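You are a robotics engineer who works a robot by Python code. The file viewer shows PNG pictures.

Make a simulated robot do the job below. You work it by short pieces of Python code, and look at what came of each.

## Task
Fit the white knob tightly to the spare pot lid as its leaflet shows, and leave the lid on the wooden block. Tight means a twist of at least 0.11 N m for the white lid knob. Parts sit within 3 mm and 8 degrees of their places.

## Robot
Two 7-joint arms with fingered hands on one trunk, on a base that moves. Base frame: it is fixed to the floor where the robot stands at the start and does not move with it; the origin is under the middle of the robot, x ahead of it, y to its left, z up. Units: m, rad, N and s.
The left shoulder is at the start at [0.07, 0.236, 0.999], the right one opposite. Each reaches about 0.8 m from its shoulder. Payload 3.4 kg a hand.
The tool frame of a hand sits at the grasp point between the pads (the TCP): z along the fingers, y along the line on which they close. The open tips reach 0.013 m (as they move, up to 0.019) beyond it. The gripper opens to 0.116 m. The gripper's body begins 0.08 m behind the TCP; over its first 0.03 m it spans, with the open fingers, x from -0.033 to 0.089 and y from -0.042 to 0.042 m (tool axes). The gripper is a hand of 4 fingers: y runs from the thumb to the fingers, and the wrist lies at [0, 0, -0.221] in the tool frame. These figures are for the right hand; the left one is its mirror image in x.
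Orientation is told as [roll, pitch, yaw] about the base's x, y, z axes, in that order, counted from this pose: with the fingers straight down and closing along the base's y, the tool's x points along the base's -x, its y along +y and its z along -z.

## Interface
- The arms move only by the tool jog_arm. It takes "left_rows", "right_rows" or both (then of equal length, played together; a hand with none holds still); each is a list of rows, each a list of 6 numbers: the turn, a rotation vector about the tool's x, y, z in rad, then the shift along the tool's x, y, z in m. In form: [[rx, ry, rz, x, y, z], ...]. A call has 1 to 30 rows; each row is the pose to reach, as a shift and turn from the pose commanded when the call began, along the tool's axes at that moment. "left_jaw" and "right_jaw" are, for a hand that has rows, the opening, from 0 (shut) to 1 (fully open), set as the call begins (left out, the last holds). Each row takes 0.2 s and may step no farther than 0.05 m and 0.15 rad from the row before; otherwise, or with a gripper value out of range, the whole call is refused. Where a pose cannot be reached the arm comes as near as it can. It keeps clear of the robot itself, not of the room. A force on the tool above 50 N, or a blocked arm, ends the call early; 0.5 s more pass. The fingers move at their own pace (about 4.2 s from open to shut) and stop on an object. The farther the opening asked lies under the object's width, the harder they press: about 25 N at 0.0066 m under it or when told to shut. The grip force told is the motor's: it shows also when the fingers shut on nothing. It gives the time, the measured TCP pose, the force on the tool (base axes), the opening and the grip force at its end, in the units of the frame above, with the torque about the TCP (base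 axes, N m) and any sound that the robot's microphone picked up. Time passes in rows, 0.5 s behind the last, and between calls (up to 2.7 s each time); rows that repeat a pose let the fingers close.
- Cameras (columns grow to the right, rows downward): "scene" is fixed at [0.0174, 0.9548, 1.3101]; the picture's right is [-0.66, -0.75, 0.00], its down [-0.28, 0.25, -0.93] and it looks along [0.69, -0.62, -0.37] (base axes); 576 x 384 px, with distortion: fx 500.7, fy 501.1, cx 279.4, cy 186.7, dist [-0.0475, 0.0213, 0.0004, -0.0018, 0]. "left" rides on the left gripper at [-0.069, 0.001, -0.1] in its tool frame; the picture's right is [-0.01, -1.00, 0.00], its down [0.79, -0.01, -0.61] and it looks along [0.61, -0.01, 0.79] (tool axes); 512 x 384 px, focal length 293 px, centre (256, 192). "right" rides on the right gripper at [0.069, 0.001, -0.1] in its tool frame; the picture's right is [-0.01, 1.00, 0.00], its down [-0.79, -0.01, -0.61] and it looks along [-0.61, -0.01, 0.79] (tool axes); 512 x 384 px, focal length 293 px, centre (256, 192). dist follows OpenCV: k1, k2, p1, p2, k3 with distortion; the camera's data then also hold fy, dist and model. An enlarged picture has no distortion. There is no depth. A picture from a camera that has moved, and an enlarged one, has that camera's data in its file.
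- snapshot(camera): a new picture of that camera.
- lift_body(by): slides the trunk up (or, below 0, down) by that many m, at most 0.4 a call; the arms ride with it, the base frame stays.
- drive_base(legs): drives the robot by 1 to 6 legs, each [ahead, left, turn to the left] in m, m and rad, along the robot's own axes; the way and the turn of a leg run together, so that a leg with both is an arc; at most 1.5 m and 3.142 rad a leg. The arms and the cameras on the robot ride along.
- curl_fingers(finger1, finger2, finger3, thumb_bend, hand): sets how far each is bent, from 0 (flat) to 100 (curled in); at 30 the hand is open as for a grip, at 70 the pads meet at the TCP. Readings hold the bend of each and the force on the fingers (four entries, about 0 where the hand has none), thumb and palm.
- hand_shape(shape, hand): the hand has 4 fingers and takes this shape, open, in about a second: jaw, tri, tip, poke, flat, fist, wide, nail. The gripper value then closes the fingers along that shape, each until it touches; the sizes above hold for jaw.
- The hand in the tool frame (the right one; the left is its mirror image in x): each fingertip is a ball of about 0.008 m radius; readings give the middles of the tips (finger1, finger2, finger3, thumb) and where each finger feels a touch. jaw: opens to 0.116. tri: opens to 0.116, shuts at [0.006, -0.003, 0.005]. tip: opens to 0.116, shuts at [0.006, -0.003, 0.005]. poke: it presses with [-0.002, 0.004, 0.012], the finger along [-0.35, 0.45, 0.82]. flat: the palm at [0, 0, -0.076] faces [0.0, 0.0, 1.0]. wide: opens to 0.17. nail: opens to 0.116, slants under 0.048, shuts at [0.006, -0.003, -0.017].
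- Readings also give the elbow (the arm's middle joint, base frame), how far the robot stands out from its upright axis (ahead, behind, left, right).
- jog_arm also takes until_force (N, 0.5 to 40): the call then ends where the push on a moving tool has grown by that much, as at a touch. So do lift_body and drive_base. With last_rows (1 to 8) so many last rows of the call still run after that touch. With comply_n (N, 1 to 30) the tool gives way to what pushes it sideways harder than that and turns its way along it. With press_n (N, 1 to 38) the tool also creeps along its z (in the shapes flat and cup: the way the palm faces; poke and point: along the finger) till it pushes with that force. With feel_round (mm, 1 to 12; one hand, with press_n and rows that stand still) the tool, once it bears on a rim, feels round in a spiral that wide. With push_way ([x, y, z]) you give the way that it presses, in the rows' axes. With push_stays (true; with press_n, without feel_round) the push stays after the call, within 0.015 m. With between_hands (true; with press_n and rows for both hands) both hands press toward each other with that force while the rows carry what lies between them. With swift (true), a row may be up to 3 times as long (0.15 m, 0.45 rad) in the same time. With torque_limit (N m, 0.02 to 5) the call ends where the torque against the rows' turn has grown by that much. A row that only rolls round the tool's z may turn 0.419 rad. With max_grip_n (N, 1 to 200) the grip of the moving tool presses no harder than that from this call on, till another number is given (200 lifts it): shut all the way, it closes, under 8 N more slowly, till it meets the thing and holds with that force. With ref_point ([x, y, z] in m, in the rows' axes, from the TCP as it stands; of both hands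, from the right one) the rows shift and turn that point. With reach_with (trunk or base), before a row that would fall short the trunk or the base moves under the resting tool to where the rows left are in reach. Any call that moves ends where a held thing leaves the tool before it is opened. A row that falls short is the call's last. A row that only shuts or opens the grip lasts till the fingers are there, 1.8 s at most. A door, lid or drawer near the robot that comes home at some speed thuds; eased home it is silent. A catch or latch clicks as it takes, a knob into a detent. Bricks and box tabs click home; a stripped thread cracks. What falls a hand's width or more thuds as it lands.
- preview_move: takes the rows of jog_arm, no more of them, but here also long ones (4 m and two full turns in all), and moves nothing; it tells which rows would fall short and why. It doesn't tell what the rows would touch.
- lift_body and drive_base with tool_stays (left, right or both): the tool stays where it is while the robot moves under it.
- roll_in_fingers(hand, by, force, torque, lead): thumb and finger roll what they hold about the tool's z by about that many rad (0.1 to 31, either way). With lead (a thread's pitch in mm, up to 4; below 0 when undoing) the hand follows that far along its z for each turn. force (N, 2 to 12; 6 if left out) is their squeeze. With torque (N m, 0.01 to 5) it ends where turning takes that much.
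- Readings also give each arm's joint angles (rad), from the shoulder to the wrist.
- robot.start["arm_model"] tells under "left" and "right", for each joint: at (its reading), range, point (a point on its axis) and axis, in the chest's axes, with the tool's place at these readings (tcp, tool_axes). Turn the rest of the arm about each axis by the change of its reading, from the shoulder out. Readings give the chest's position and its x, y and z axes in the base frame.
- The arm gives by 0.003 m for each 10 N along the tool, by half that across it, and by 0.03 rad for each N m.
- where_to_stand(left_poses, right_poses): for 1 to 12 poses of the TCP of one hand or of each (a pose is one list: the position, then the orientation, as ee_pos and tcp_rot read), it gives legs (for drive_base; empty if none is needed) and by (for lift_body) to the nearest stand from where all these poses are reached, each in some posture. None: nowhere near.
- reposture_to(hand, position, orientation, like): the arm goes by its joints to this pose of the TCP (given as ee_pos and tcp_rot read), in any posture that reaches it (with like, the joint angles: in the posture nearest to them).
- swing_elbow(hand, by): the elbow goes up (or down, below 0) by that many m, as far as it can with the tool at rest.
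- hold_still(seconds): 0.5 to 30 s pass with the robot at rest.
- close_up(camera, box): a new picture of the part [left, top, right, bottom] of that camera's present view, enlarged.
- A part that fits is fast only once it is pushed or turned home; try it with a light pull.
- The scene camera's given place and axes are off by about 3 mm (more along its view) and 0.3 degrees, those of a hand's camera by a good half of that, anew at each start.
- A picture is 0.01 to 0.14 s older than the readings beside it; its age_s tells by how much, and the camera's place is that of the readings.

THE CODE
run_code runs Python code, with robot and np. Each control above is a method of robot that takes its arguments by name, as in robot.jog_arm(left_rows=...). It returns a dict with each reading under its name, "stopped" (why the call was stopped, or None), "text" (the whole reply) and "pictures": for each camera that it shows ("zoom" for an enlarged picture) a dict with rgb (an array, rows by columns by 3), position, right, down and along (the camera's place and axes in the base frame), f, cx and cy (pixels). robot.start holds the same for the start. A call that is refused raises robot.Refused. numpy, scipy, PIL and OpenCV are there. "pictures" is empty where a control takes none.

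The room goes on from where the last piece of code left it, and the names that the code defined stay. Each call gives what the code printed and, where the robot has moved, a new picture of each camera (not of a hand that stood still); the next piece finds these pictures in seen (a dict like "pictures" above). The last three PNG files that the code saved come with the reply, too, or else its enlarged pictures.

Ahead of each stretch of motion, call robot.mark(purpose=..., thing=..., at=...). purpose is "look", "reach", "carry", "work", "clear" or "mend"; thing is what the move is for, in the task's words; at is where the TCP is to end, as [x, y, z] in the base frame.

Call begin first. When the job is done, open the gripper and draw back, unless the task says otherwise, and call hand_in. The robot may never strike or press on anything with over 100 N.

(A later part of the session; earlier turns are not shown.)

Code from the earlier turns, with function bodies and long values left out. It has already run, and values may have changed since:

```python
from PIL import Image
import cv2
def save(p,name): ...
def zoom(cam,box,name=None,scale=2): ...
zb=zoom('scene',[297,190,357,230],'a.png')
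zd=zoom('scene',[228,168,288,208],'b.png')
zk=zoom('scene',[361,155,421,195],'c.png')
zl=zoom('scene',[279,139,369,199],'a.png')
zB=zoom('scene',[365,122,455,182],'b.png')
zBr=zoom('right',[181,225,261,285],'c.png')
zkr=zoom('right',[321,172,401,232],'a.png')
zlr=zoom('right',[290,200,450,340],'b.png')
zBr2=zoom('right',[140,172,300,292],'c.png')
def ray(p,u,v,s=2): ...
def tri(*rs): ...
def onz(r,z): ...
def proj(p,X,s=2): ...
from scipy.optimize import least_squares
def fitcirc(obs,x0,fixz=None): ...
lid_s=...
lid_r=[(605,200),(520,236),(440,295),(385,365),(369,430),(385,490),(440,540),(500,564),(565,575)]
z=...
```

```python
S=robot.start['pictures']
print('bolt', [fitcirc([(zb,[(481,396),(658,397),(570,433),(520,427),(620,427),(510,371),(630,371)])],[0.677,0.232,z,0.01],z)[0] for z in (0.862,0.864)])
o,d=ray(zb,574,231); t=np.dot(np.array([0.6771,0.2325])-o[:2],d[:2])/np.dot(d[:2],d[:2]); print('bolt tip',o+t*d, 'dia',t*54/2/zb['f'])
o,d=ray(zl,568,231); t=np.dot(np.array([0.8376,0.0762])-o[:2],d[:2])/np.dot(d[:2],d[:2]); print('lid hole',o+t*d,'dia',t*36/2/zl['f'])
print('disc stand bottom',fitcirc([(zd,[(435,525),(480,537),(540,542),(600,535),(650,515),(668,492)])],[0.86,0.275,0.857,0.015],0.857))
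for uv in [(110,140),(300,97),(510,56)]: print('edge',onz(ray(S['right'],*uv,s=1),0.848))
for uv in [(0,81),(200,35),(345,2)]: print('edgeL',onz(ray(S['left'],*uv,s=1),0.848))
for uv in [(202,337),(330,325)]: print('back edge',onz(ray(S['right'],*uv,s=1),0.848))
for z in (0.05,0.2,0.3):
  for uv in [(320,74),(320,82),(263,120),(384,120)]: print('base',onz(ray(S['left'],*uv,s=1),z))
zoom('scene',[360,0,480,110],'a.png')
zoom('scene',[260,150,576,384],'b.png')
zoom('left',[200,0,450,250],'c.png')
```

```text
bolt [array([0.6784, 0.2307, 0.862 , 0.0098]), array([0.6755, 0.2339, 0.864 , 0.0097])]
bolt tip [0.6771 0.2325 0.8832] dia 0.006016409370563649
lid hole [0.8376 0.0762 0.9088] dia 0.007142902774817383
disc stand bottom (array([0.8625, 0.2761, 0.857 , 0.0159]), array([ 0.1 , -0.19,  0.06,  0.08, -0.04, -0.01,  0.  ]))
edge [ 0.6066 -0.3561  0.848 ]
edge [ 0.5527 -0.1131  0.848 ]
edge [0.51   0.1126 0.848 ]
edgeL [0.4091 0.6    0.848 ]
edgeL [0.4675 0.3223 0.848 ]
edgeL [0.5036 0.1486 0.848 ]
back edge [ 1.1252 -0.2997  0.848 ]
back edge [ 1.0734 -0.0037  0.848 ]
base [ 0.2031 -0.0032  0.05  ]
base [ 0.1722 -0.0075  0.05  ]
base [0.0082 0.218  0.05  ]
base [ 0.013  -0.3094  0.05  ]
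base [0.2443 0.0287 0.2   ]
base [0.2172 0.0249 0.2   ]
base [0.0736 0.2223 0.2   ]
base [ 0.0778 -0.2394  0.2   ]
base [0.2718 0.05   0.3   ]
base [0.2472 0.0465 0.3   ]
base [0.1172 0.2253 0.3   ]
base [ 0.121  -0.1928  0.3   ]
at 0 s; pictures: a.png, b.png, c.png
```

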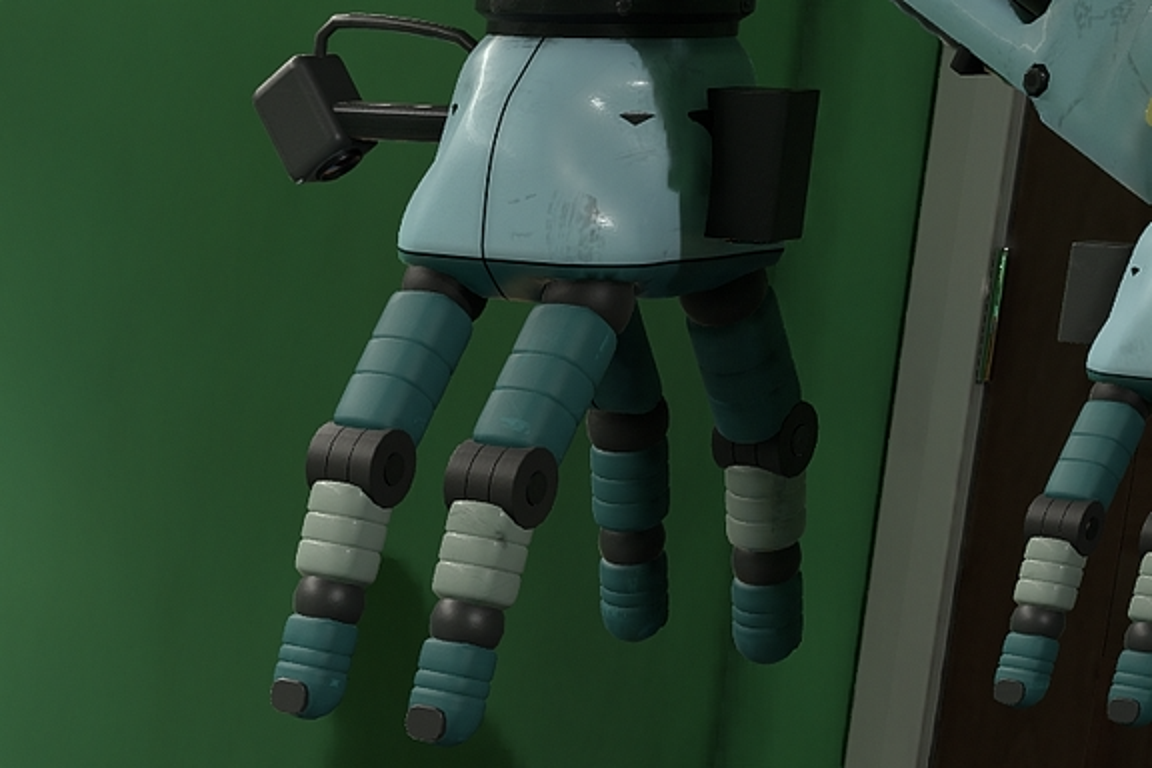

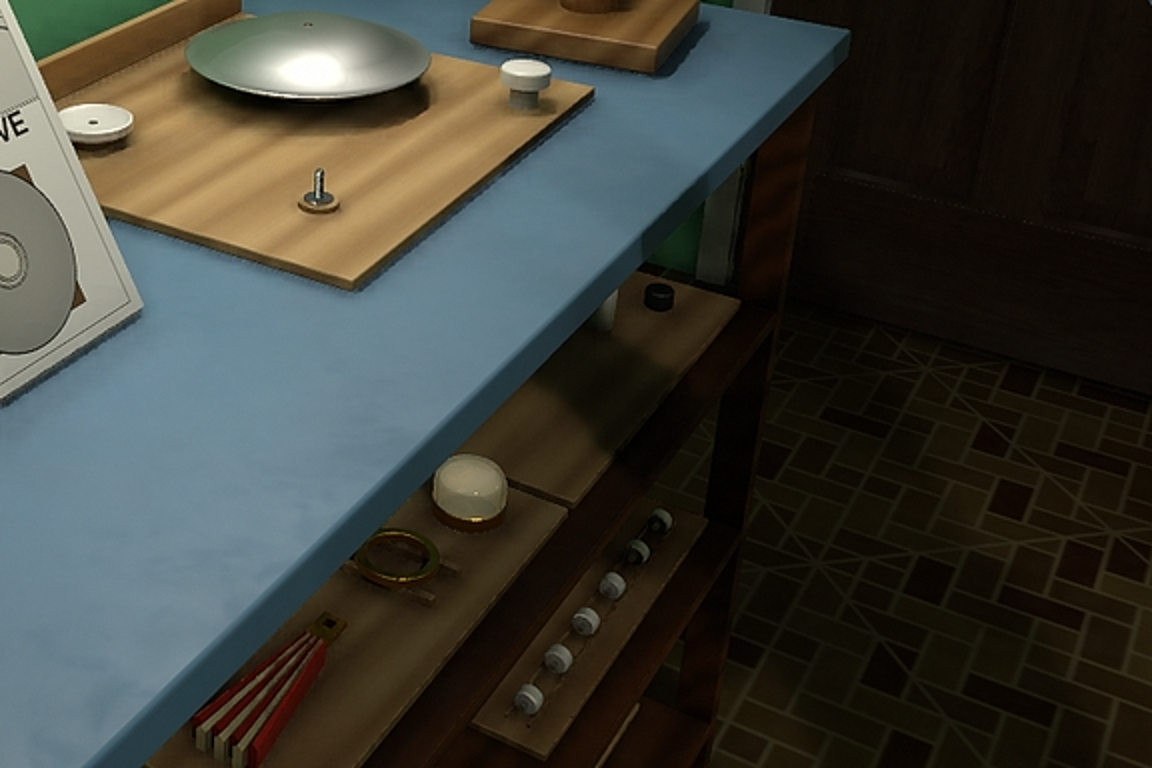

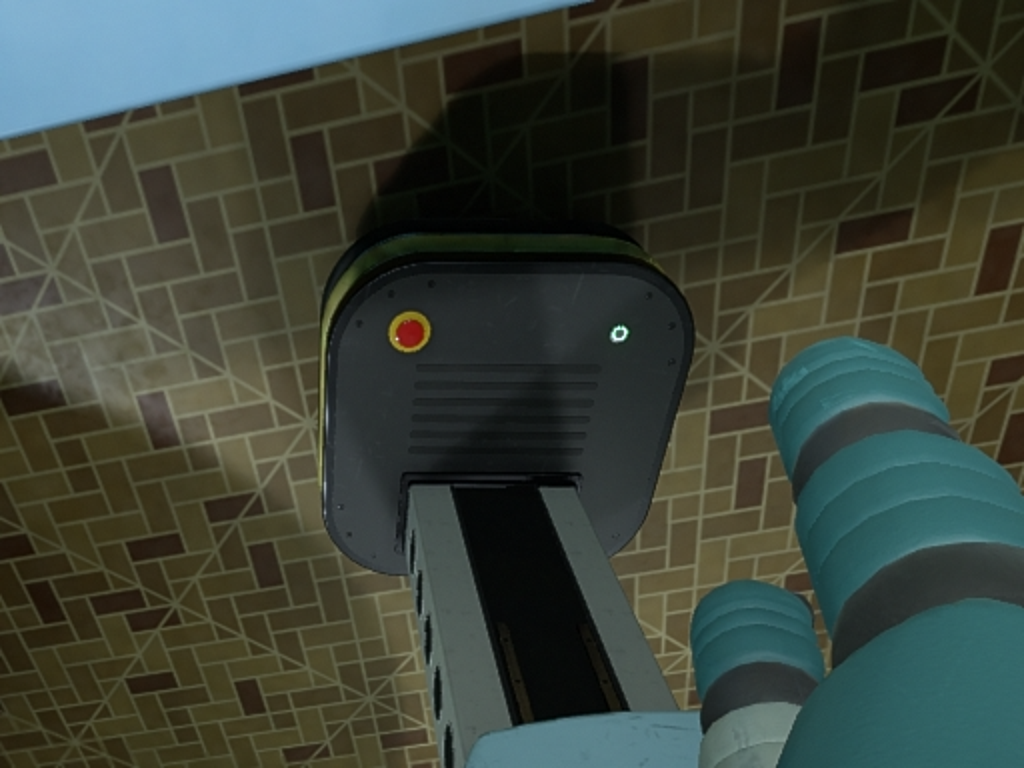

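```python
from scipy.spatial.transform import Rotation as Rot
R0=np.diag([-1.,1,-1])
def rpy2R(rpy): return Rot.from_euler('xyz',rpy).as_matrix()@R0
def R2rpy(R): return Rot.from_matrix(R@R0.T).as_euler('xyz')
th=np.radians(11.8); U=np.array([np.cos(th),np.sin(th),0]); V=np.array([-np.sin(th),np.cos(th),0]); Z=np.array([0,0,1.])
bolt=np.array([0.6771,0.2325,0.875]); sock=np.array([0.7787,-0.2195,0.9167]); lid=np.array([0.8376,0.0762,0.885]); disc=np.array([0.862,0.275,0.872]); knob=np.array([0.6977,-0.02,0.88])
for n,p in dict(bolt=bolt,sock=sock,lid=lid,disc=disc,knob=knob).items(): print(n,p@U,p@V)
y=np.pi/2+th
P=lambda p,yaw:[*map(float,p),0,0,float(yaw)]
print(robot.where_to_stand(left_poses=[P(bolt,y),P(sock+[0,0,.02],y),P(disc,y)])['text'])
print(robot.where_to_stand(left_poses=[P(lid+0.1*V,y),P(sock+0.1*V,y)],right_poses=[P(lid-0.1*V,y),P(sock-0.1*V,y)])['text'])
print(robot.where_to_stand(left_poses=[P(bolt,y),P(sock+[0,0,.02],y),P(disc,y),P(lid+0.1*V,y),P(sock+0.1*V,y)],right_poses=[P(lid-0.1*V,y),P(sock-0.1*V,y)])['text'])
zs1=zoom('scene',[330,220,500,384],'a.png')
zs2=zoom('right',[130,0,400,140],'b.png')
zs3=zoom('right',[320,0,512,110],'c.png')
```

```text
bolt 0.7103364409837531 0.08912239118501551
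sock 0.7173571522494511 -0.374102467402392
lid 0.8354819239771318 -0.09669619799904319
disc 0.9000201033690649 0.09291293522184013
knob 0.6788658561021919 -0.16225424314525083
legs: [[0.225, 0.0, 0.0], [0.0, 0.0, -1.047]]
by: 0.0
legs: None
by: None
legs: None
by: None
at 0 s; pictures: scene, a.png, b.png, c.png
```

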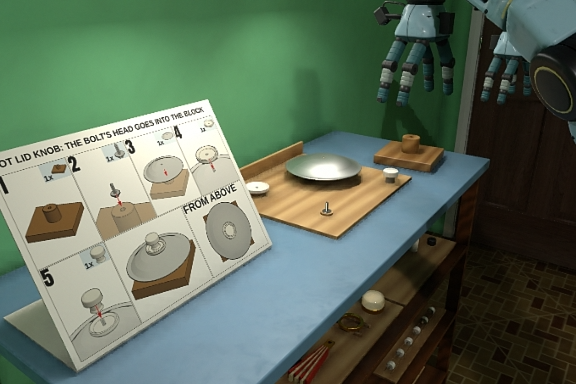

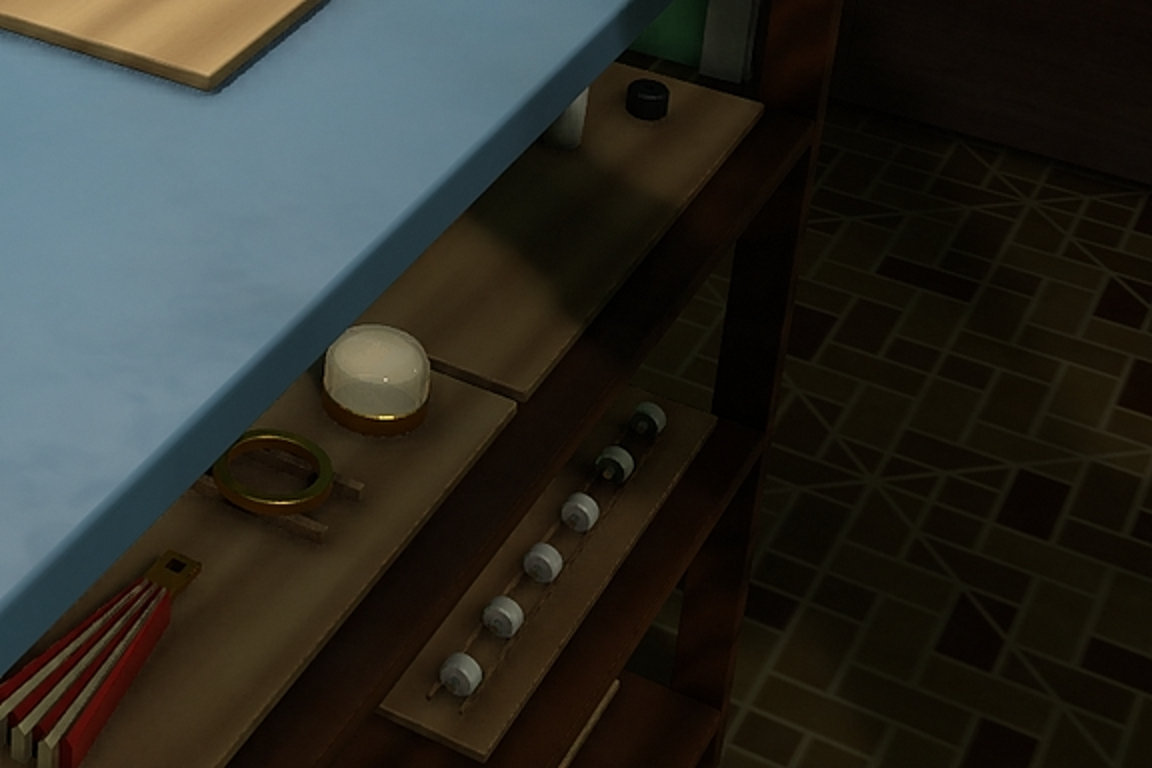

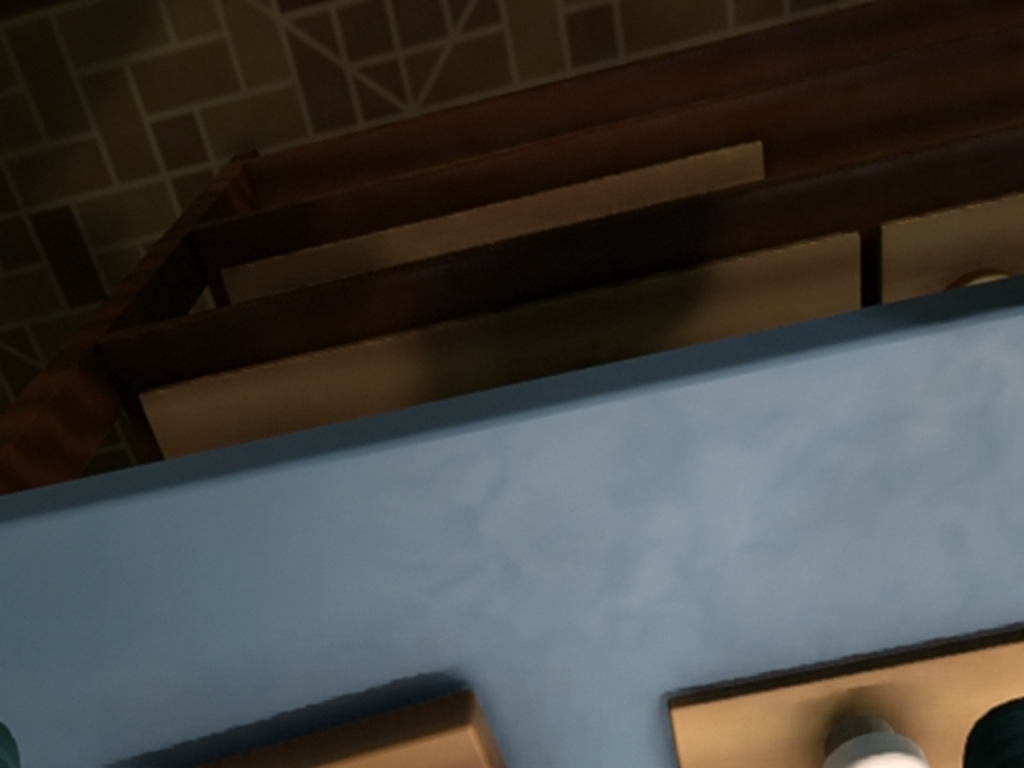

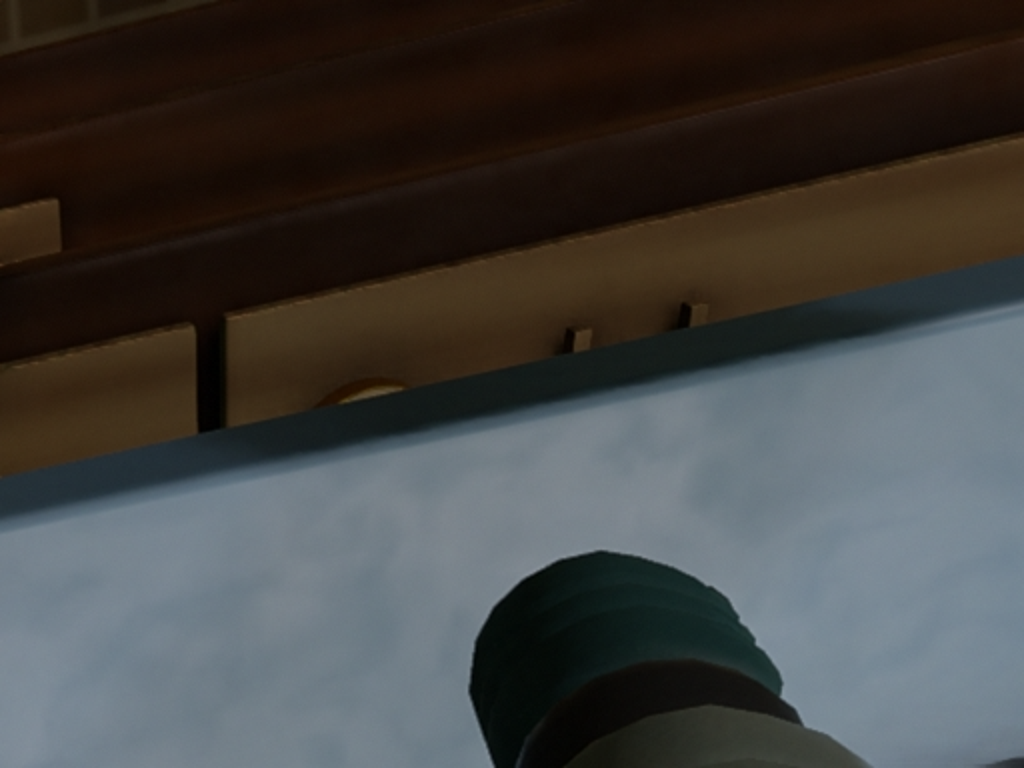

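```python
def uvz(p): return np.array([p@U,p@V,p[2]])
for a,b in [((515,404),(882,224)),((487,755),(762,141)),((763,103),(140,394)),((815,122),(98,340)),((765,432),(192,228)),((722,708),(243,160))]:
    x,e=tri(ray(zs1,*a),ray(zs2,*b)); print(uvz(x),e[0])
AM=robot.start['arm_model']
def fk(hand,q,full=False):
    m=AM[hand]; R=np.eye(3); t=np.zeros(3); pts=[]
    for i in range(7):
        p=np.array(m['point'][i]); a=np.array(m['axis'][i]); a=a/np.linalg.norm(a)
        pts.append(R@p+t)
        Ri=Rot.from_rotvec(a*(q[i]-m['at'][i])).as_matrix()
        t=t+R@(p-Ri@p); R=R@Ri
    P=R@np.array(m['tcp'])+t; RR=R@np.array(m['tool_axes']).T
    return (P,RR,pts) if full else (P,RR)
for e in (0.035,0.1,0.2,0.3,0.4,0.5,0.6,0.8):
    q=list(AM['left']['at']); q[3]=e; _,_,pts=fk('left',q,True); print(e,np.linalg.norm(pts[5]-pts[1]))
print(robot.where_to_stand(left_poses=[P(lid+0.1*V,y)],right_poses=[P(lid-0.1*V,y)])['text'])
print(robot.where_to_stand(left_poses=[P(sock+0.1*V,y)],right_poses=[P(sock-0.1*V,y)])['text'])
```

```text
[ 0.575  -0.0742  0.5768] 0.003443732410513839
[ 0.5741 -0.0865  0.33  ] 0.0023933390154471617
[ 0.5776 -0.4846  0.5787] 0.004719469838704329
[ 0.5465 -0.4992  0.5684] 0.004585714039904353
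[ 0.5458 -0.4962  0.3236] 0.004813484221299967
[ 0.5454 -0.5006  0.0745] 0.005385943795613143
0.035 0.5779786854090307
0.1 0.5792066471117089
0.2 0.5799042319563932
0.3 0.5791561978322529
0.4 0.5769644293567172
0.5 0.5733344489784391
0.6 0.5682754044068725
0.8 0.5539247073732949
legs: None
by: None
legs: [[0.3, -0.225, 0.0]]
by: 0.1
at 0 s; pictures: scene
```

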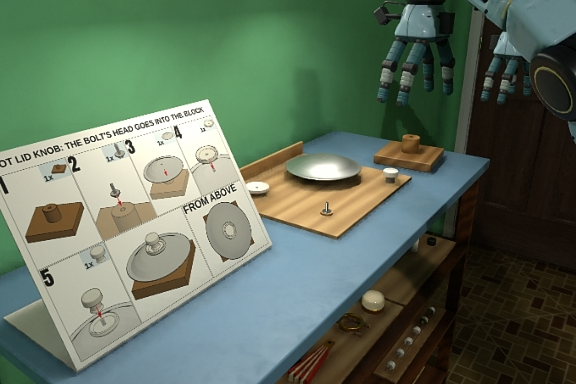

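```python
zbase=zoom('left',[200,0,450,250])
for uv in [(470,231),(400,235),(355,255),(328,290),(321,330),(610,237),(650,255),(685,290),(694,325),(322,500),(650,520)]:
    print(uv,[onz(ray(zbase,*uv),z)[:2] for z in (0.15,0.2,0.23)])
def Rz(a): return Rot.from_euler('z',a).as_matrix()
def ik(hand,P,R,q0,w=0.02):
    lo,hi=np.array(AM[hand]['range']).T
    def res(q):
        p,r=fk(hand,q)
        m=np.minimum(q-lo,hi-q)
        return np.r_[(p-P)*10,Rot.from_matrix(r@R.T).as_rotvec()*3,w*np.maximum(0,0.5-m)]
    s=least_squares(res,np.clip(q0,lo+1e-3,hi-1e-3),bounds=(lo,hi),max_nfev=60)
    p,r=fk(hand,s.x)
    return s.x,np.linalg.norm(p-P),np.min(np.minimum(s.x-lo,hi-s.x))
def lidpose(c,hand,phi,alpha,rad=0.082):
    # contact line centre at distance rad from the lid's middle
    a=Rz(th+phi)@np.array([0,1.,0])*(1 if hand=='left' else -1) # outward
    R=rpy2R([0,0,th+phi+np.pi/2])
    ax=np.cross(Z,a); R=Rot.from_rotvec(ax*alpha).as_matrix()@R
    sx=0.019 if hand=='left' else -0.019
    return c+a*rad-R@np.array([sx,0,0]),R
def evalstand(u,v,h,zc,phi,alpha=np.radians(12),show=False):
    B=u*U+v*V+Z*zc; Rb=Rz(th+h)
    D=rpy2R([0,0,th+h+np.pi/2])
    T=[('left','bolt',bolt,D),('left','sock',sock+Z*0.02,D),('left','sockhi',sock+Z*0.08,D),('left','disc',disc,D),('left','knob',knob,D)]
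    for hd in('left','right'):
        T+=[(hd,'lid',*lidpose(lid,hd,phi,alpha)),(hd,'lidhi',*lidpose(lid+Z*0.07,hd,phi,alpha)),(hd,'lidB',*lidpose(sock-Z*0.02,hd,phi,alpha))]
    out=[]
    for hd,n,p,R in T:
        pc=Rb.T@(p-B); Rc=Rb.T@R
        d=np.linalg.norm(pc-Rc[:,2]*0.221-np.array(AM[hd]['point'][1]))
        out.append(d)
        if show:
            q0=np.array(AM[hd]['at']); q0[0]=1.8;q0[6]=0;q0[5]=1.5
            q,e,m=ik(hd,pc,Rc,q0); print(hd,n,round(d,3),np.round(q,2),round(e,4),round(m,2))
    return np.array(out)
for hdeg in (0,-5,-10,-15,-20):
    h=np.radians(hdeg); r=0.08
    ext=(0.25-r)*np.cos(h)+(0.235-r)*abs(np.sin(h))+r
    u=0.545-0.03-ext
    best=min((evalstand(u,v,h,1.12,np.radians(ph)).max(),v,ph) for v in np.arange(-0.32,-0.1,0.01) for ph in range(-60,11,5))
    print(hdeg,round(u,3),best)
```

```text
(470, 231) [array([0.226 , 0.0491]), array([0.2399, 0.0583]), array([0.2483, 0.0638])]
(400, 235) [array([0.2207, 0.1316]), array([0.2349, 0.1371]), array([0.2434, 0.1404])]
(355, 255) [array([0.1969, 0.184 ]), array([0.2122, 0.1871]), array([0.2213, 0.189 ])]
(328, 290) [array([0.1544, 0.2153]), array([0.1716, 0.217 ]), array([0.1819, 0.218 ])]
(321, 330) [array([0.1035, 0.2227]), array([0.123 , 0.2241]), array([0.1347, 0.2249])]
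(610, 237) [array([ 0.2207, -0.1183]), array([ 0.2348, -0.1015]), array([ 0.2433, -0.0914])]
(650, 255) [array([ 0.2002, -0.171 ]), array([ 0.2153, -0.1518]), array([ 0.2243, -0.1403])]
(685, 290) [array([ 0.1584, -0.2244]), array([ 0.1754, -0.2029]), array([ 0.1856, -0.1899])]
(694, 325) [array([ 0.1143, -0.2477]), array([ 0.1333, -0.2251]), array([ 0.1447, -0.2115])]
(322, 500) [array([-0.1481,  0.2154]), array([-0.1172,  0.2172]), array([-0.0987,  0.2182])]
(650, 520) [array([-0.1778, -0.2637]), array([-0.1457, -0.2404]), array([-0.1263, -0.2264])]
0 0.265 (np.float64(0.571327782076686), np.float64(-0.1999999999999999), -25)
-5 0.252 (np.float64(0.5646548541887048), np.float64(-0.1999999999999999), -25)
-10 0.241 (np.float64(0.5566633234069319), np.float64(-0.1899999999999999), -25)
-15 0.231 (np.float64(0.5636062676442538), np.float64(-0.16999999999999987), -30)
-20 0.222 (np.float64(0.5671949526229166), np.float64(-0.13999999999999985), -40)
at 0 s; pictures: 030_zoom.png
```

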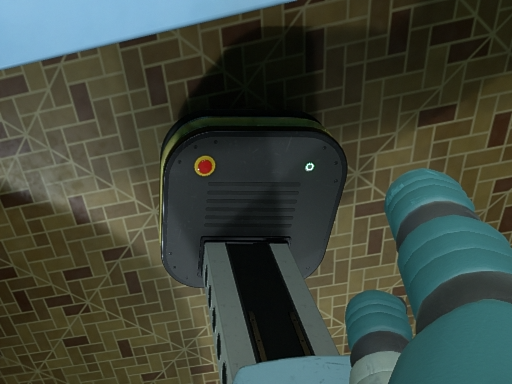

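```python
for zc in (1.1,1.17):
    print(zc, 0.258*U-0.19*V)
    evalstand(0.258,-0.19,-th,zc,np.radians(-25),show=True)
```

```text
1.1 [ 0.2914 -0.1332  0.    ]
left bolt 0.344 [ 2.03  1.49 -2.07  2.07 -1.55  1.53  0.57] 0.0 0.44
left sock 0.533 [ 1.83 -0.13 -1.77  1.01 -1.22  1.52  1.11] 0.0 0.27
left sockhi 0.542 [ 1.98 -0.17 -1.81  0.92 -1.07  1.59  1.04] 0.0 0.24
left disc 0.532 [ 1.81  0.82 -2.07  1.02 -1.26  1.4   0.13] 0.0 0.5
left knob 0.361 [ 2.04  0.63 -2.07  2.   -1.3   1.23  1.23] 0.0 0.49
left lid 0.525 [ 1.83  0.74 -2.07  1.07 -1.03  1.39 -0.01] 0.0 0.5
left lidhi 0.53 [ 1.96  0.72 -2.07  1.04 -0.99  1.52 -0.  ] 0.0 0.48
left lidB 0.488 [ 1.93  0.25 -2.07  1.34 -0.95  1.15  0.65] 0.0 0.5
right lid 0.539 [ 1.61 -0.09 -1.65  0.96 -1.43  1.33  1.27] 0.0 0.31
right lidhi 0.543 [ 1.76 -0.11 -1.64  0.92 -1.3   1.41  1.25] 0.0 0.29
right lidB 0.387 [ 1.85  0.96 -1.88  1.88 -1.34  1.26  1.1 ] 0.0 0.63
1.17 [ 0.2914 -0.1332  0.    ]
left bolt 0.352 [ 1.81  1.46 -2.07  2.04 -1.66  1.33  0.59] 0.0 0.47
left sock 0.53 [ 1.67 -0.12 -1.78  1.04 -1.37  1.44  1.13] 0.0 0.28
left sockhi 0.532 [ 1.78 -0.12 -1.72  1.02 -1.3   1.53  1.12] 0.0 0.28
left disc 0.538 [ 1.66  0.79 -2.07  0.97 -1.26  1.26  0.11] 0.0 0.5
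left knob 0.367 [ 1.91  0.58 -2.16  1.97 -1.45  1.1   1.28] 0.0 0.4
left lid 0.531 [ 1.68  0.72 -2.07  1.03 -1.05  1.26 -0.05] 0.0 0.5
left lidhi 0.525 [ 1.83  0.74 -2.07  1.07 -1.03  1.39 -0.01] 0.0 0.5
left lidB 0.492 [ 1.77  0.24 -2.07  1.32 -1.07  1.06  0.66] 0.0 0.5
right lid 0.544 [ 1.46 -0.11 -1.67  0.91 -1.54  1.24  1.25] 0.0 0.29
right lidhi 0.539 [ 1.61 -0.09 -1.65  0.96 -1.43  1.33  1.27] 0.0 0.31
right lidB 0.392 [ 1.7   0.95 -1.91  1.86 -1.47  1.13  1.1 ] 0.0 0.65
at 0 s; pictures: none, as the robot has not moved
```

```python
robot.mark(purpose='reach',thing='bolt',at=[0.677,0.2325,0.88])
r=robot.drive_base(legs=[[0.29,-0.135,0.0]]); print(r['text'])
if not r['stopped']:
    r=robot.lift_body(by=0.16,tool_stays='both'); print(r['text'])
last=r
```

```text
time: 2.1
left_ee_pos: [0.7515, 0.1133, 1.1546]
left_tcp_rot: [0.002, 0.004, 0.005]
left_wrist_force: [0.2, 0.3, -0.8]
left_moment: [0.03, 0.01, -0.05]
left_finger_gap: 0.1158
left_grasp_force: 0.1
left_shape: jaw
left_bend: [30.0, 30.0, 30.0, 30.0]
left_finger forces: [0.0, 0.0, 0.0, 0.1, 0.0, 0.0]
left_fingertips: [[-0.0195, 0.0663, 0.0046], [0.0189, 0.0657, 0.0043], [0.0187, -0.0662, 0.0051], [-0.0181, -0.0668, 0.005]]
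left_joint angles: [2.707, 0.342, -2.463, 0.897, -0.588, 2.009, -1.288]
left_elbow: [0.4821, 0.1712, 1.2268]
right_ee_pos: [0.786, -0.3035, 1.0919]
right_tcp_rot: [0.003, 0.003, 0.005]
right_wrist_force: [0.5, -0.6, -0.2]
right_moment: [0.0, 0.03, 0.0]
right_finger_gap: 0.116
right_grasp_force: 0.1
right_shape: jaw
right_bend: [30.0, 30.0, 30.0, 30.0]
right_finger forces: [0.1, 0.1, 0.0, 0.0, 0.0, 0.0]
right_fingertips: [[0.0195, 0.0655, 0.0048], [-0.0186, 0.0657, 0.0044], [-0.0187, -0.066, 0.0047], [0.0191, -0.0665, 0.005]]
right_joint angles: [2.311, 0.384, -1.763, 0.998, -1.028, 2.012, 2.241]
right_elbow: [0.5558, -0.4495, 1.1741]
trunk travel left (down, up): [-0.505, 0.435]
robot x, y, heading: [0.2862, -0.1399, -0.0]
stands out: [0.563, 0.263, 0.381, 0.384]
chest position: [0.2915, -0.1417, 0.9981]
chest axes: [[1.0, 0.0054, -0.0059], [-0.0054, 1.0, 0.0013], [0.0059, -0.0012, 1.0]]
time: 4.9
left_ee_pos: [0.7507, 0.1131, 1.1549]
left_tcp_rot: [0.0, 0.002, 0.005]
left_wrist_force: [-0.2, -0.1, -0.2]
left_moment: [0.0, -0.01, -0.03]
left_finger_gap: 0.1158
left_grasp_force: 0.0
left_shape: jaw
left_bend: [30.0, 30.0, 30.0, 30.0]
left_finger forces: [0.1, 0.1, 0.0, 0.0, 0.0, 0.0]
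left_fingertips: [[-0.0195, 0.0663, 0.0046], [0.0189, 0.0657, 0.0043], [0.0187, -0.0662, 0.0051], [-0.0181, -0.0668, 0.005]]
left_joint angles: [2.751, 0.583, -2.564, 1.566, -0.689, 1.532, -1.1]
left_elbow: [0.4677, 0.2335, 1.3669]
right_ee_pos: [0.7862, -0.3019, 1.0919]
right_tcp_rot: [0.001, 0.001, 0.005]
right_wrist_force: [0.5, 0.7, 0.2]
right_moment: [-0.01, -0.04, 0.01]
right_finger_gap: 0.116
right_grasp_force: 0.1
right_shape: jaw
right_bend: [30.0, 30.0, 30.0, 30.0]
right_finger forces: [0.0, 0.1, 0.0, 0.1, 0.0, 0.0]
right_fingertips: [[0.0195, 0.0655, 0.0048], [-0.0186, 0.0657, 0.0044], [-0.0187, -0.066, 0.0047], [0.0191, -0.0665, 0.005]]
right_joint angles: [2.133, 0.62, -1.859, 1.511, -1.126, 1.653, 2.416]
right_elbow: [0.5629, -0.5137, 1.2772]
trunk travel left (down, up): [-0.665, 0.275]
robot x, y, heading: [0.2862, -0.1399, -0.0]
stands out: [0.561, 0.263, 0.45, 0.445]
chest position: [0.2886, -0.1417, 1.1569]
chest axes: [[1.0, 0.0054, -0.0027], [-0.0054, 1.0, -0.0002], [0.0027, 0.0002, 1.0]]
at 5 s; pictures: scene, right, left
```

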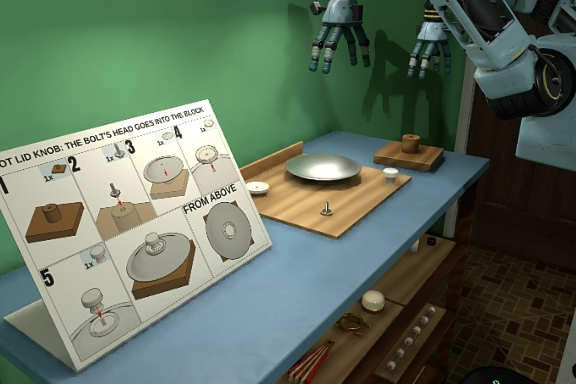

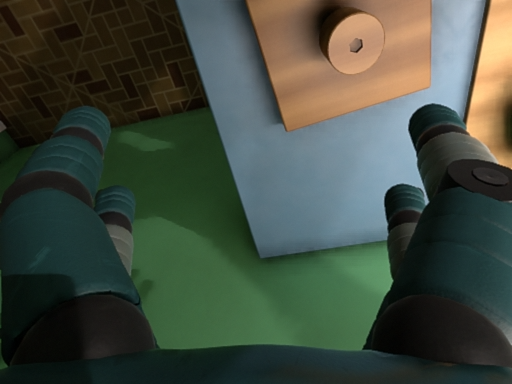

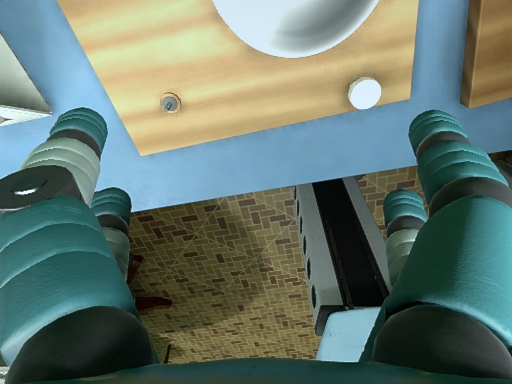

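```python
st1=last
z1b=zoom('left',[140,80,200,125],'a.png')
z1k=zoom('left',[335,71,395,116],'b.png')
z1s=zoom('right',[304,4,404,79],'c.png')
print(z1b['position'],z1s['position'])
```

```text
[0.8195 0.1146 1.2552] [ 0.7169 -0.3027  1.1925]
at 5 s; pictures: a.png, b.png, c.png
```

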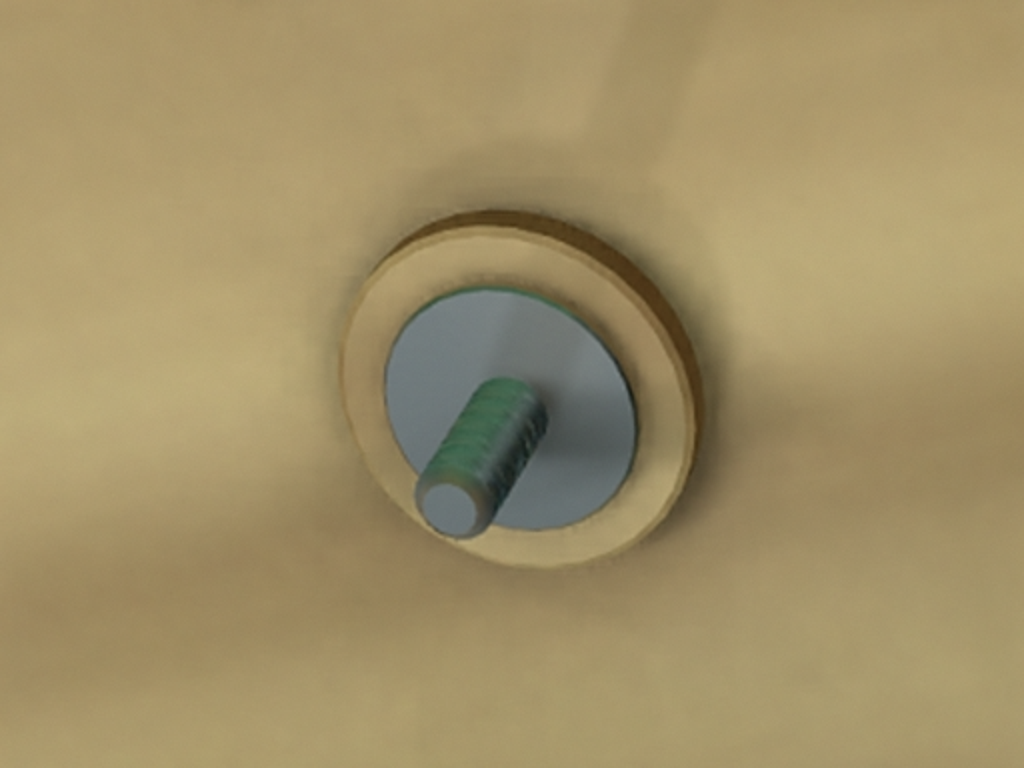

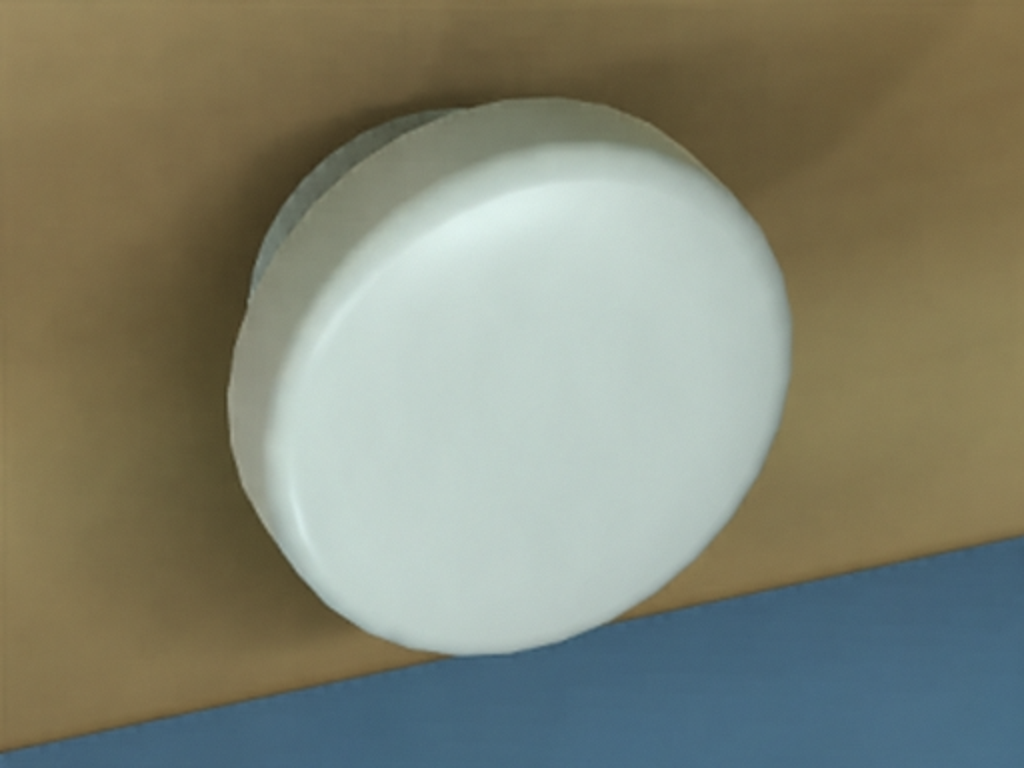

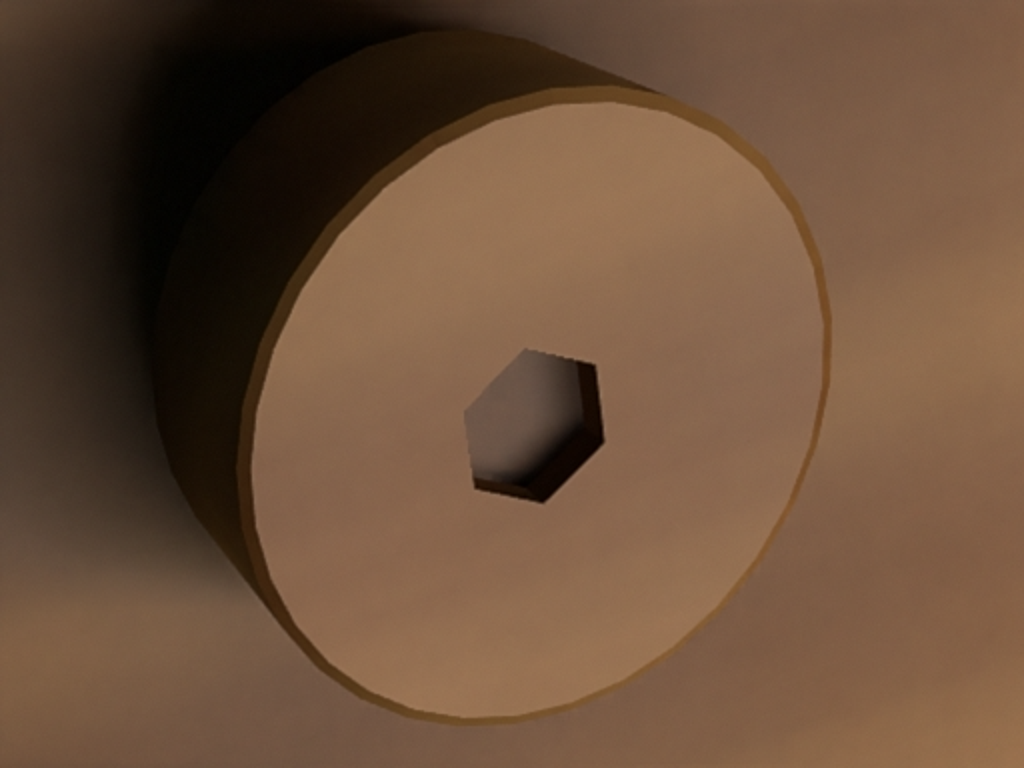

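```python
def hexinfo(p,pts,z):
    Q=np.array([onz(ray(p,*uv),z) for uv in pts]); c=Q.mean(0); d=Q-c
    print(c,np.round(np.linalg.norm(d,axis=1)*1000,2),np.round(np.degrees(np.arctan2(d[:,1],d[:,0]))%60,1))
hexinfo(zBr,[(452,513),(484,486),(537,490),(559,523),(527,551),(474,545)],0.917)
hexinfo(z1s,[(526,348),(596,365),(605,441),(543,503),(474,487),(464,413)],0.917)
print(tri(ray(zBr,505.5,518),ray(z1s,535,426)))
print(tri(ray(zB,590,190),ray(z1s,535,426)))
print('bolt tip',tri(ray(zb,574,231),ray(z1b,449,510)))
print('bolt flange',tri(ray(zb,570,396),ray(z1b,510,410)))
print('knob',tri(ray(zk,571,297),ray(z1k,537,410)))
zB2=zoom('scene',[396,127,426,147],'a.png')
zB3=zoom('scene',[365,122,455,182],'b.png')
```

```text
[ 0.7758 -0.2196  0.917 ] [6.11 6.01 6.34 6.12 6.22 6.23] [20.8 19.  21.  21.3 18.6 19.7]
[ 0.7698 -0.2173  0.917 ] [6.22 6.21 6.22 6.19 6.22 6.18] [17.8 18.3 19.7 18.  17.9 20. ]
(array([ 0.7688, -0.2187,  0.9224]), [np.float64(0.00025610883758186455), np.float64(0.0002561088375818398)])
(array([ 0.7729, -0.2156,  0.9186]), [np.float64(0.003884829131521569), np.float64(0.0038848291315214316)])
bolt tip (array([0.6716, 0.2332, 0.8854]), [np.float64(0.003597310154279712), np.float64(0.003597310154279731)])
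bolt flange (array([0.6717, 0.2331, 0.8653]), [np.float64(0.003380258526872477), np.float64(0.003380258526872601)])
knob (array([ 0.6967, -0.0219,  0.8891]), [np.float64(0.0035956871627720642), np.float64(0.0035956871627719354)])
at 5 s; pictures: a.png, b.png
```

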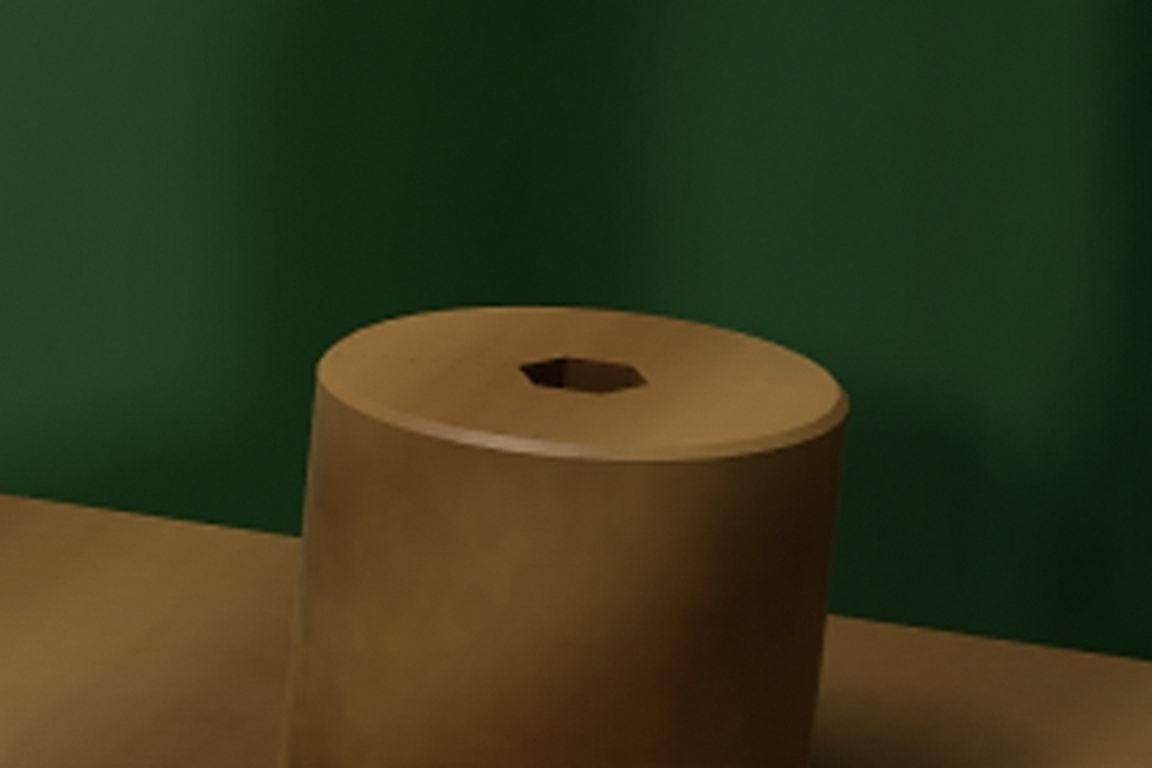

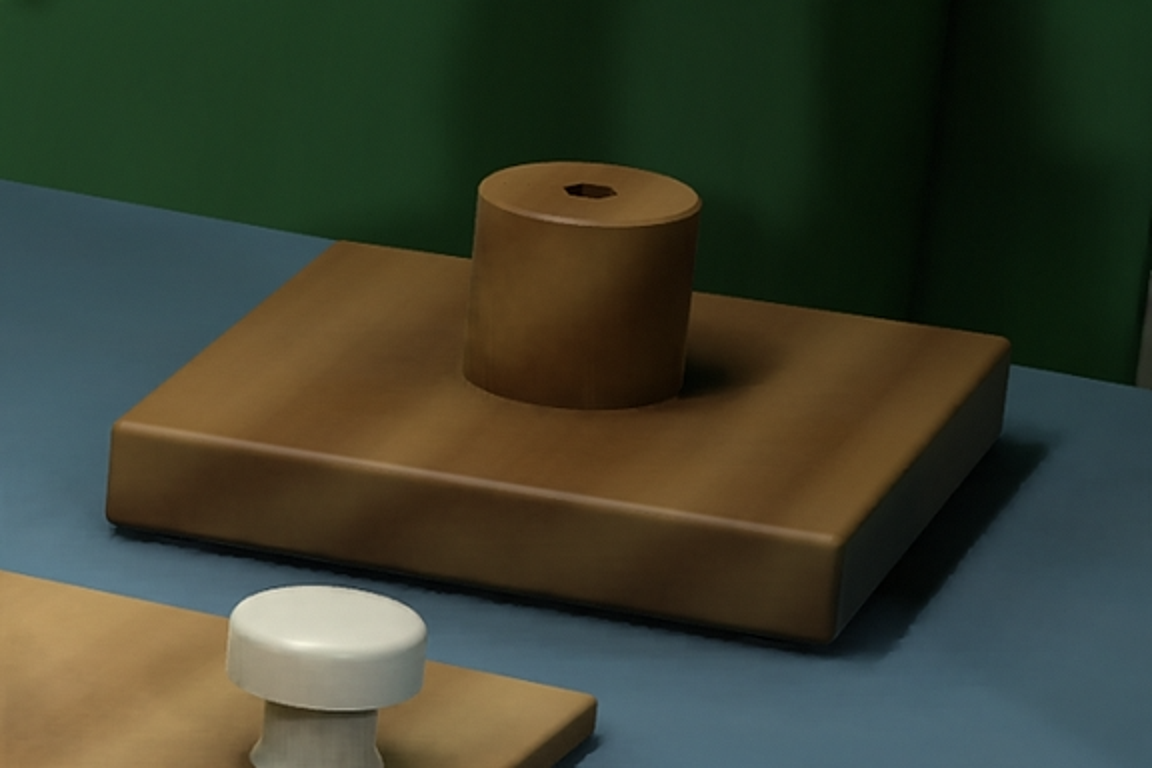

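```python
print('leaflet corner',onz(ray(seen['left'],52,114,s=1),0.85))
from scipy.interpolate import PchipInterpolator, CubicSpline
def pose(hand,r=None):
    r=r or last
    return np.array(r[hand+'_ee_pos'],float),rpy2R(r[hand+'_tcp_rot'])
def mkrows(hand,wps,R1=None,step=0.035,rstep=0.11,n=None,start=None,ease=True):
    p0,Rr=start or pose(hand)
    if R1 is None: R1=Rr
    W=np.vstack([p0]+[np.array(w,float) for w in wps])
    s=np.r_[0,np.cumsum(np.linalg.norm(np.diff(W,axis=0),axis=1)+1e-9)]
    f=PchipInterpolator(s/s[-1],W)
    tt=np.linspace(0,1,400); L=np.r_[0,np.cumsum(np.linalg.norm(np.diff(f(tt),axis=0),axis=1)+1e-12)]
    rv=Rot.from_matrix(Rr.T@R1).as_rotvec()
    if n is None: n=int(max(2,np.ceil(L[-1]/step),np.ceil(np.linalg.norm(rv)/rstep)))
    rows=[]
    for i in range(1,n+1):
        t=i/n
        if ease: t=0.5*t+0.5*(3*t*t-2*t**3)
        p=f(np.interp(t*L[-1],L,tt))
        rows.append([*map(float,rv*t),*map(float,Rr.T@(p-p0))])
    return rows
def show(r,hands=('left',),extra=()):
    print('t',r.get('time'),'stopped',r['stopped'])
    for h in hands:
        print(h,'pos',r[h+'_ee_pos'],'rot',r[h+'_tcp_rot'],'F',r[h+'_wrist_force'],'M',r[h+'_moment'],'gap',r[h+'_finger_gap'],'grip',r[h+'_grasp_force'])
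        print('   tips',r[h+'_fingertips'],'ff',r[h+'_finger forces'],'q',r[h+'_joint angles'])
    known=set(robot.start.keys())
    for l in r['text'].split('\n'):
        if l.split(':')[0] not in known: print('  >',l)
def jog(**k):
    global last
    r=robot.jog_arm(**k); last=r
    show(r,[h for h in('left','right') if h+'_rows' in k]); return r
yawL=1.34; RL=rpy2R([0,0,yawL])
btip=np.array([0.6715,0.232,0.886])
tgt=btip+Z*0.045-RL@np.array([-0.006,-0.003,0])
rows=mkrows('left',[tgt+[0.012,-0.018,0.08],tgt],RL,n=14)
print(robot.preview_move(left_rows=rows)['text'])
robot.mark(purpose='reach',thing='bolt',at=[float(x) for x in btip])
last=robot.hand_shape(shape='tip',hand='left'); show(last)
r=jog(left_rows=rows,left_jaw=0.22)
```

```text
leaflet corner [0.6457 0.4088 0.85  ]
every row is in reach
left fingertips at the last pose, as now bent (base frame): [[0.605, 0.261, 0.927], [0.596, 0.224, 0.927], [0.725, 0.194, 0.927], [0.734, 0.231, 0.927]]
t 5.8 stopped None
left pos [0.7508, 0.1131, 1.1554] rot [0.0, 0.002, 0.005] F [-0.2, 0.5, 0.2] M [0.05, -0.04, -0.01] gap 0.1158 grip 0.1
   tips [[-0.0195, 0.0663, 0.0046], [0.0189, 0.0657, 0.0043], [0.0187, -0.0662, 0.0051], [-0.0181, -0.0668, 0.005]] ff [0.1, 0.1, 0.0, 0.0, 0.1, 0.1] q [2.751, 0.583, -2.564, 1.564, -0.688, 1.534, -1.101]
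t 9.7 stopped None
left pos [0.6658, 0.2284, 0.9317] rot [0.002, 0.006, 1.338] F [0.7, 0.4, -0.4] M [0.04, 0.0, 0.0] gap 0.0261 grip 0.0
   tips [[-0.0193, 0.0214, 0.0041], [0.0189, 0.0214, 0.0035], [0.0189, -0.0193, 0.0037], [-0.0189, -0.0214, 0.0051]] ff [0.0, 0.0, 0.0, 0.0, 0.0, 0.1] q [2.257, 1.52, -2.285, 2.108, -1.555, 1.527, 0.339]
  > left joints allow a turn about the tool's z of: [3.316, -2.618]
at 10 s; pictures: scene, left
```

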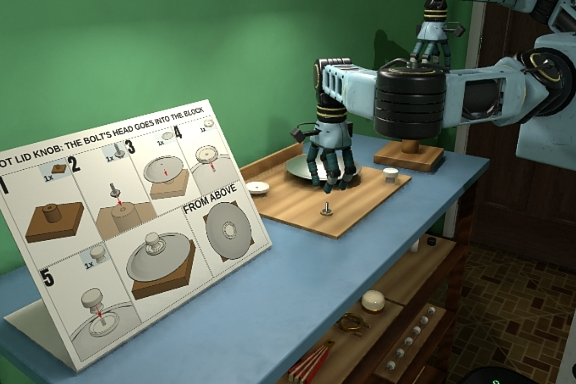

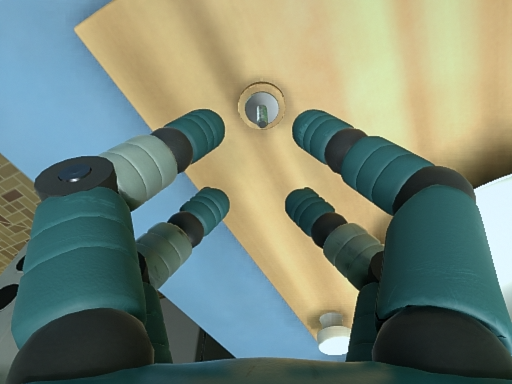

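```python
st2=last
z2b=zoom('left',[181,60,341,180])
z2k=zoom('left',[294,304,374,364],'b.png')
def over(p,name,pts=(),circles=(),balls=(),s=2):
    im=cv2.resize(np.asarray(p['rgb']).astype('uint8'),None,fx=s,fy=s,interpolation=cv2.INTER_CUBIC).copy()
    a=np.linspace(0,2*np.pi,60,endpoint=False)
    for X in pts:
        u,v=proj(p,X,s)[0]; cv2.drawMarker(im,(int(round(u)),int(round(v))),(255,0,0),cv2.MARKER_CROSS,12,1)
    Cs=[]
    for c,rad in circles: Cs.append(np.array(c)+rad*np.c_[np.cos(a),np.sin(a),0*a])
    for c,rad in balls:
        d=np.array(c)-p['position']; L=np.linalg.norm(d); d/=L; e1=np.cross(d,p['right']); e1/=np.linalg.norm(e1); e2=np.cross(d,e1)
        Cs.append(c+rad*L/np.sqrt(L*L-rad*rad)*(np.outer(np.cos(a),e1)+np.outer(np.sin(a),e2)))
    for C in Cs:
        for u,v in proj(p,C,s): cv2.circle(im,(int(round(u)),int(round(v))),1,(255,0,0),-1)
    Image.fromarray(im).save(name)
def tipsW(hand,r=None):
    r=r or last; p,R=pose(hand,r); return p+np.array(r[hand+'_fingertips'])@R.T
over(z2b,'a.png',pts=[btip],balls=[(t,0.008) for t in tipsW('left')])
z2s=zoom('scene',[280,150,385,220])
over(z2s,'c.png',pts=[btip],balls=[(t,0.008) for t in tipsW('left')])
print(last['text'])
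```

```text
time: 9.7
left_ee_pos: [0.6658, 0.2284, 0.9317]
left_tcp_rot: [0.002, 0.006, 1.338]
left_wrist_force: [0.7, 0.4, -0.4]
left_moment: [0.04, 0.0, 0.0]
left_finger_gap: 0.0261
left_grasp_force: 0.0
left_shape: tip
left_bend: [61.0, 61.0, 62.0, 61.0]
left_finger forces: [0.0, 0.0, 0.0, 0.0, 0.0, 0.1]
left_fingertips: [[-0.0193, 0.0214, 0.0041], [0.0189, 0.0214, 0.0035], [0.0189, -0.0193, 0.0037], [-0.0189, -0.0214, 0.0051]]
left_joint angles: [2.257, 1.52, -2.285, 2.108, -1.555, 1.527, 0.339]
left_elbow: [0.3939, 0.3677, 1.1666]
right_ee_pos: [0.7862, -0.3018, 1.0927]
right_tcp_rot: [-0.001, 0.0, 0.005]
right_wrist_force: [0.9, 0.1, 0.2]
right_moment: [0.01, 0.01, 0.01]
right_finger_gap: 0.116
right_grasp_force: 0.0
right_shape: jaw
right_bend: [30.0, 30.0, 30.0, 30.0]
right_finger forces: [0.0, 0.0, 0.0, 0.1, 0.0, 0.1]
right_fingertips: [[0.0195, 0.0655, 0.0048], [-0.0186, 0.0657, 0.0044], [-0.0187, -0.066, 0.0047], [0.0191, -0.0665, 0.005]]
right_joint angles: [2.131, 0.62, -1.861, 1.511, -1.127, 1.651, 2.414]
right_elbow: [0.5645, -0.5103, 1.2779]
left joints allow a turn about the tool's z of: [3.316, -2.618]
trunk travel left (down, up): [-0.665, 0.275]
robot x, y, heading: [0.2862, -0.1399, -0.0]
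stands out: [0.55, 0.263, 0.574, 0.444]
chest position: [0.288, -0.1406, 1.1573]
chest axes: [[1.0, 0.0054, -0.0024], [-0.0054, 1.0, -0.0008], [0.0024, 0.0008, 1.0]]
at 10 s; pictures: b.png, a.png, c.png
```

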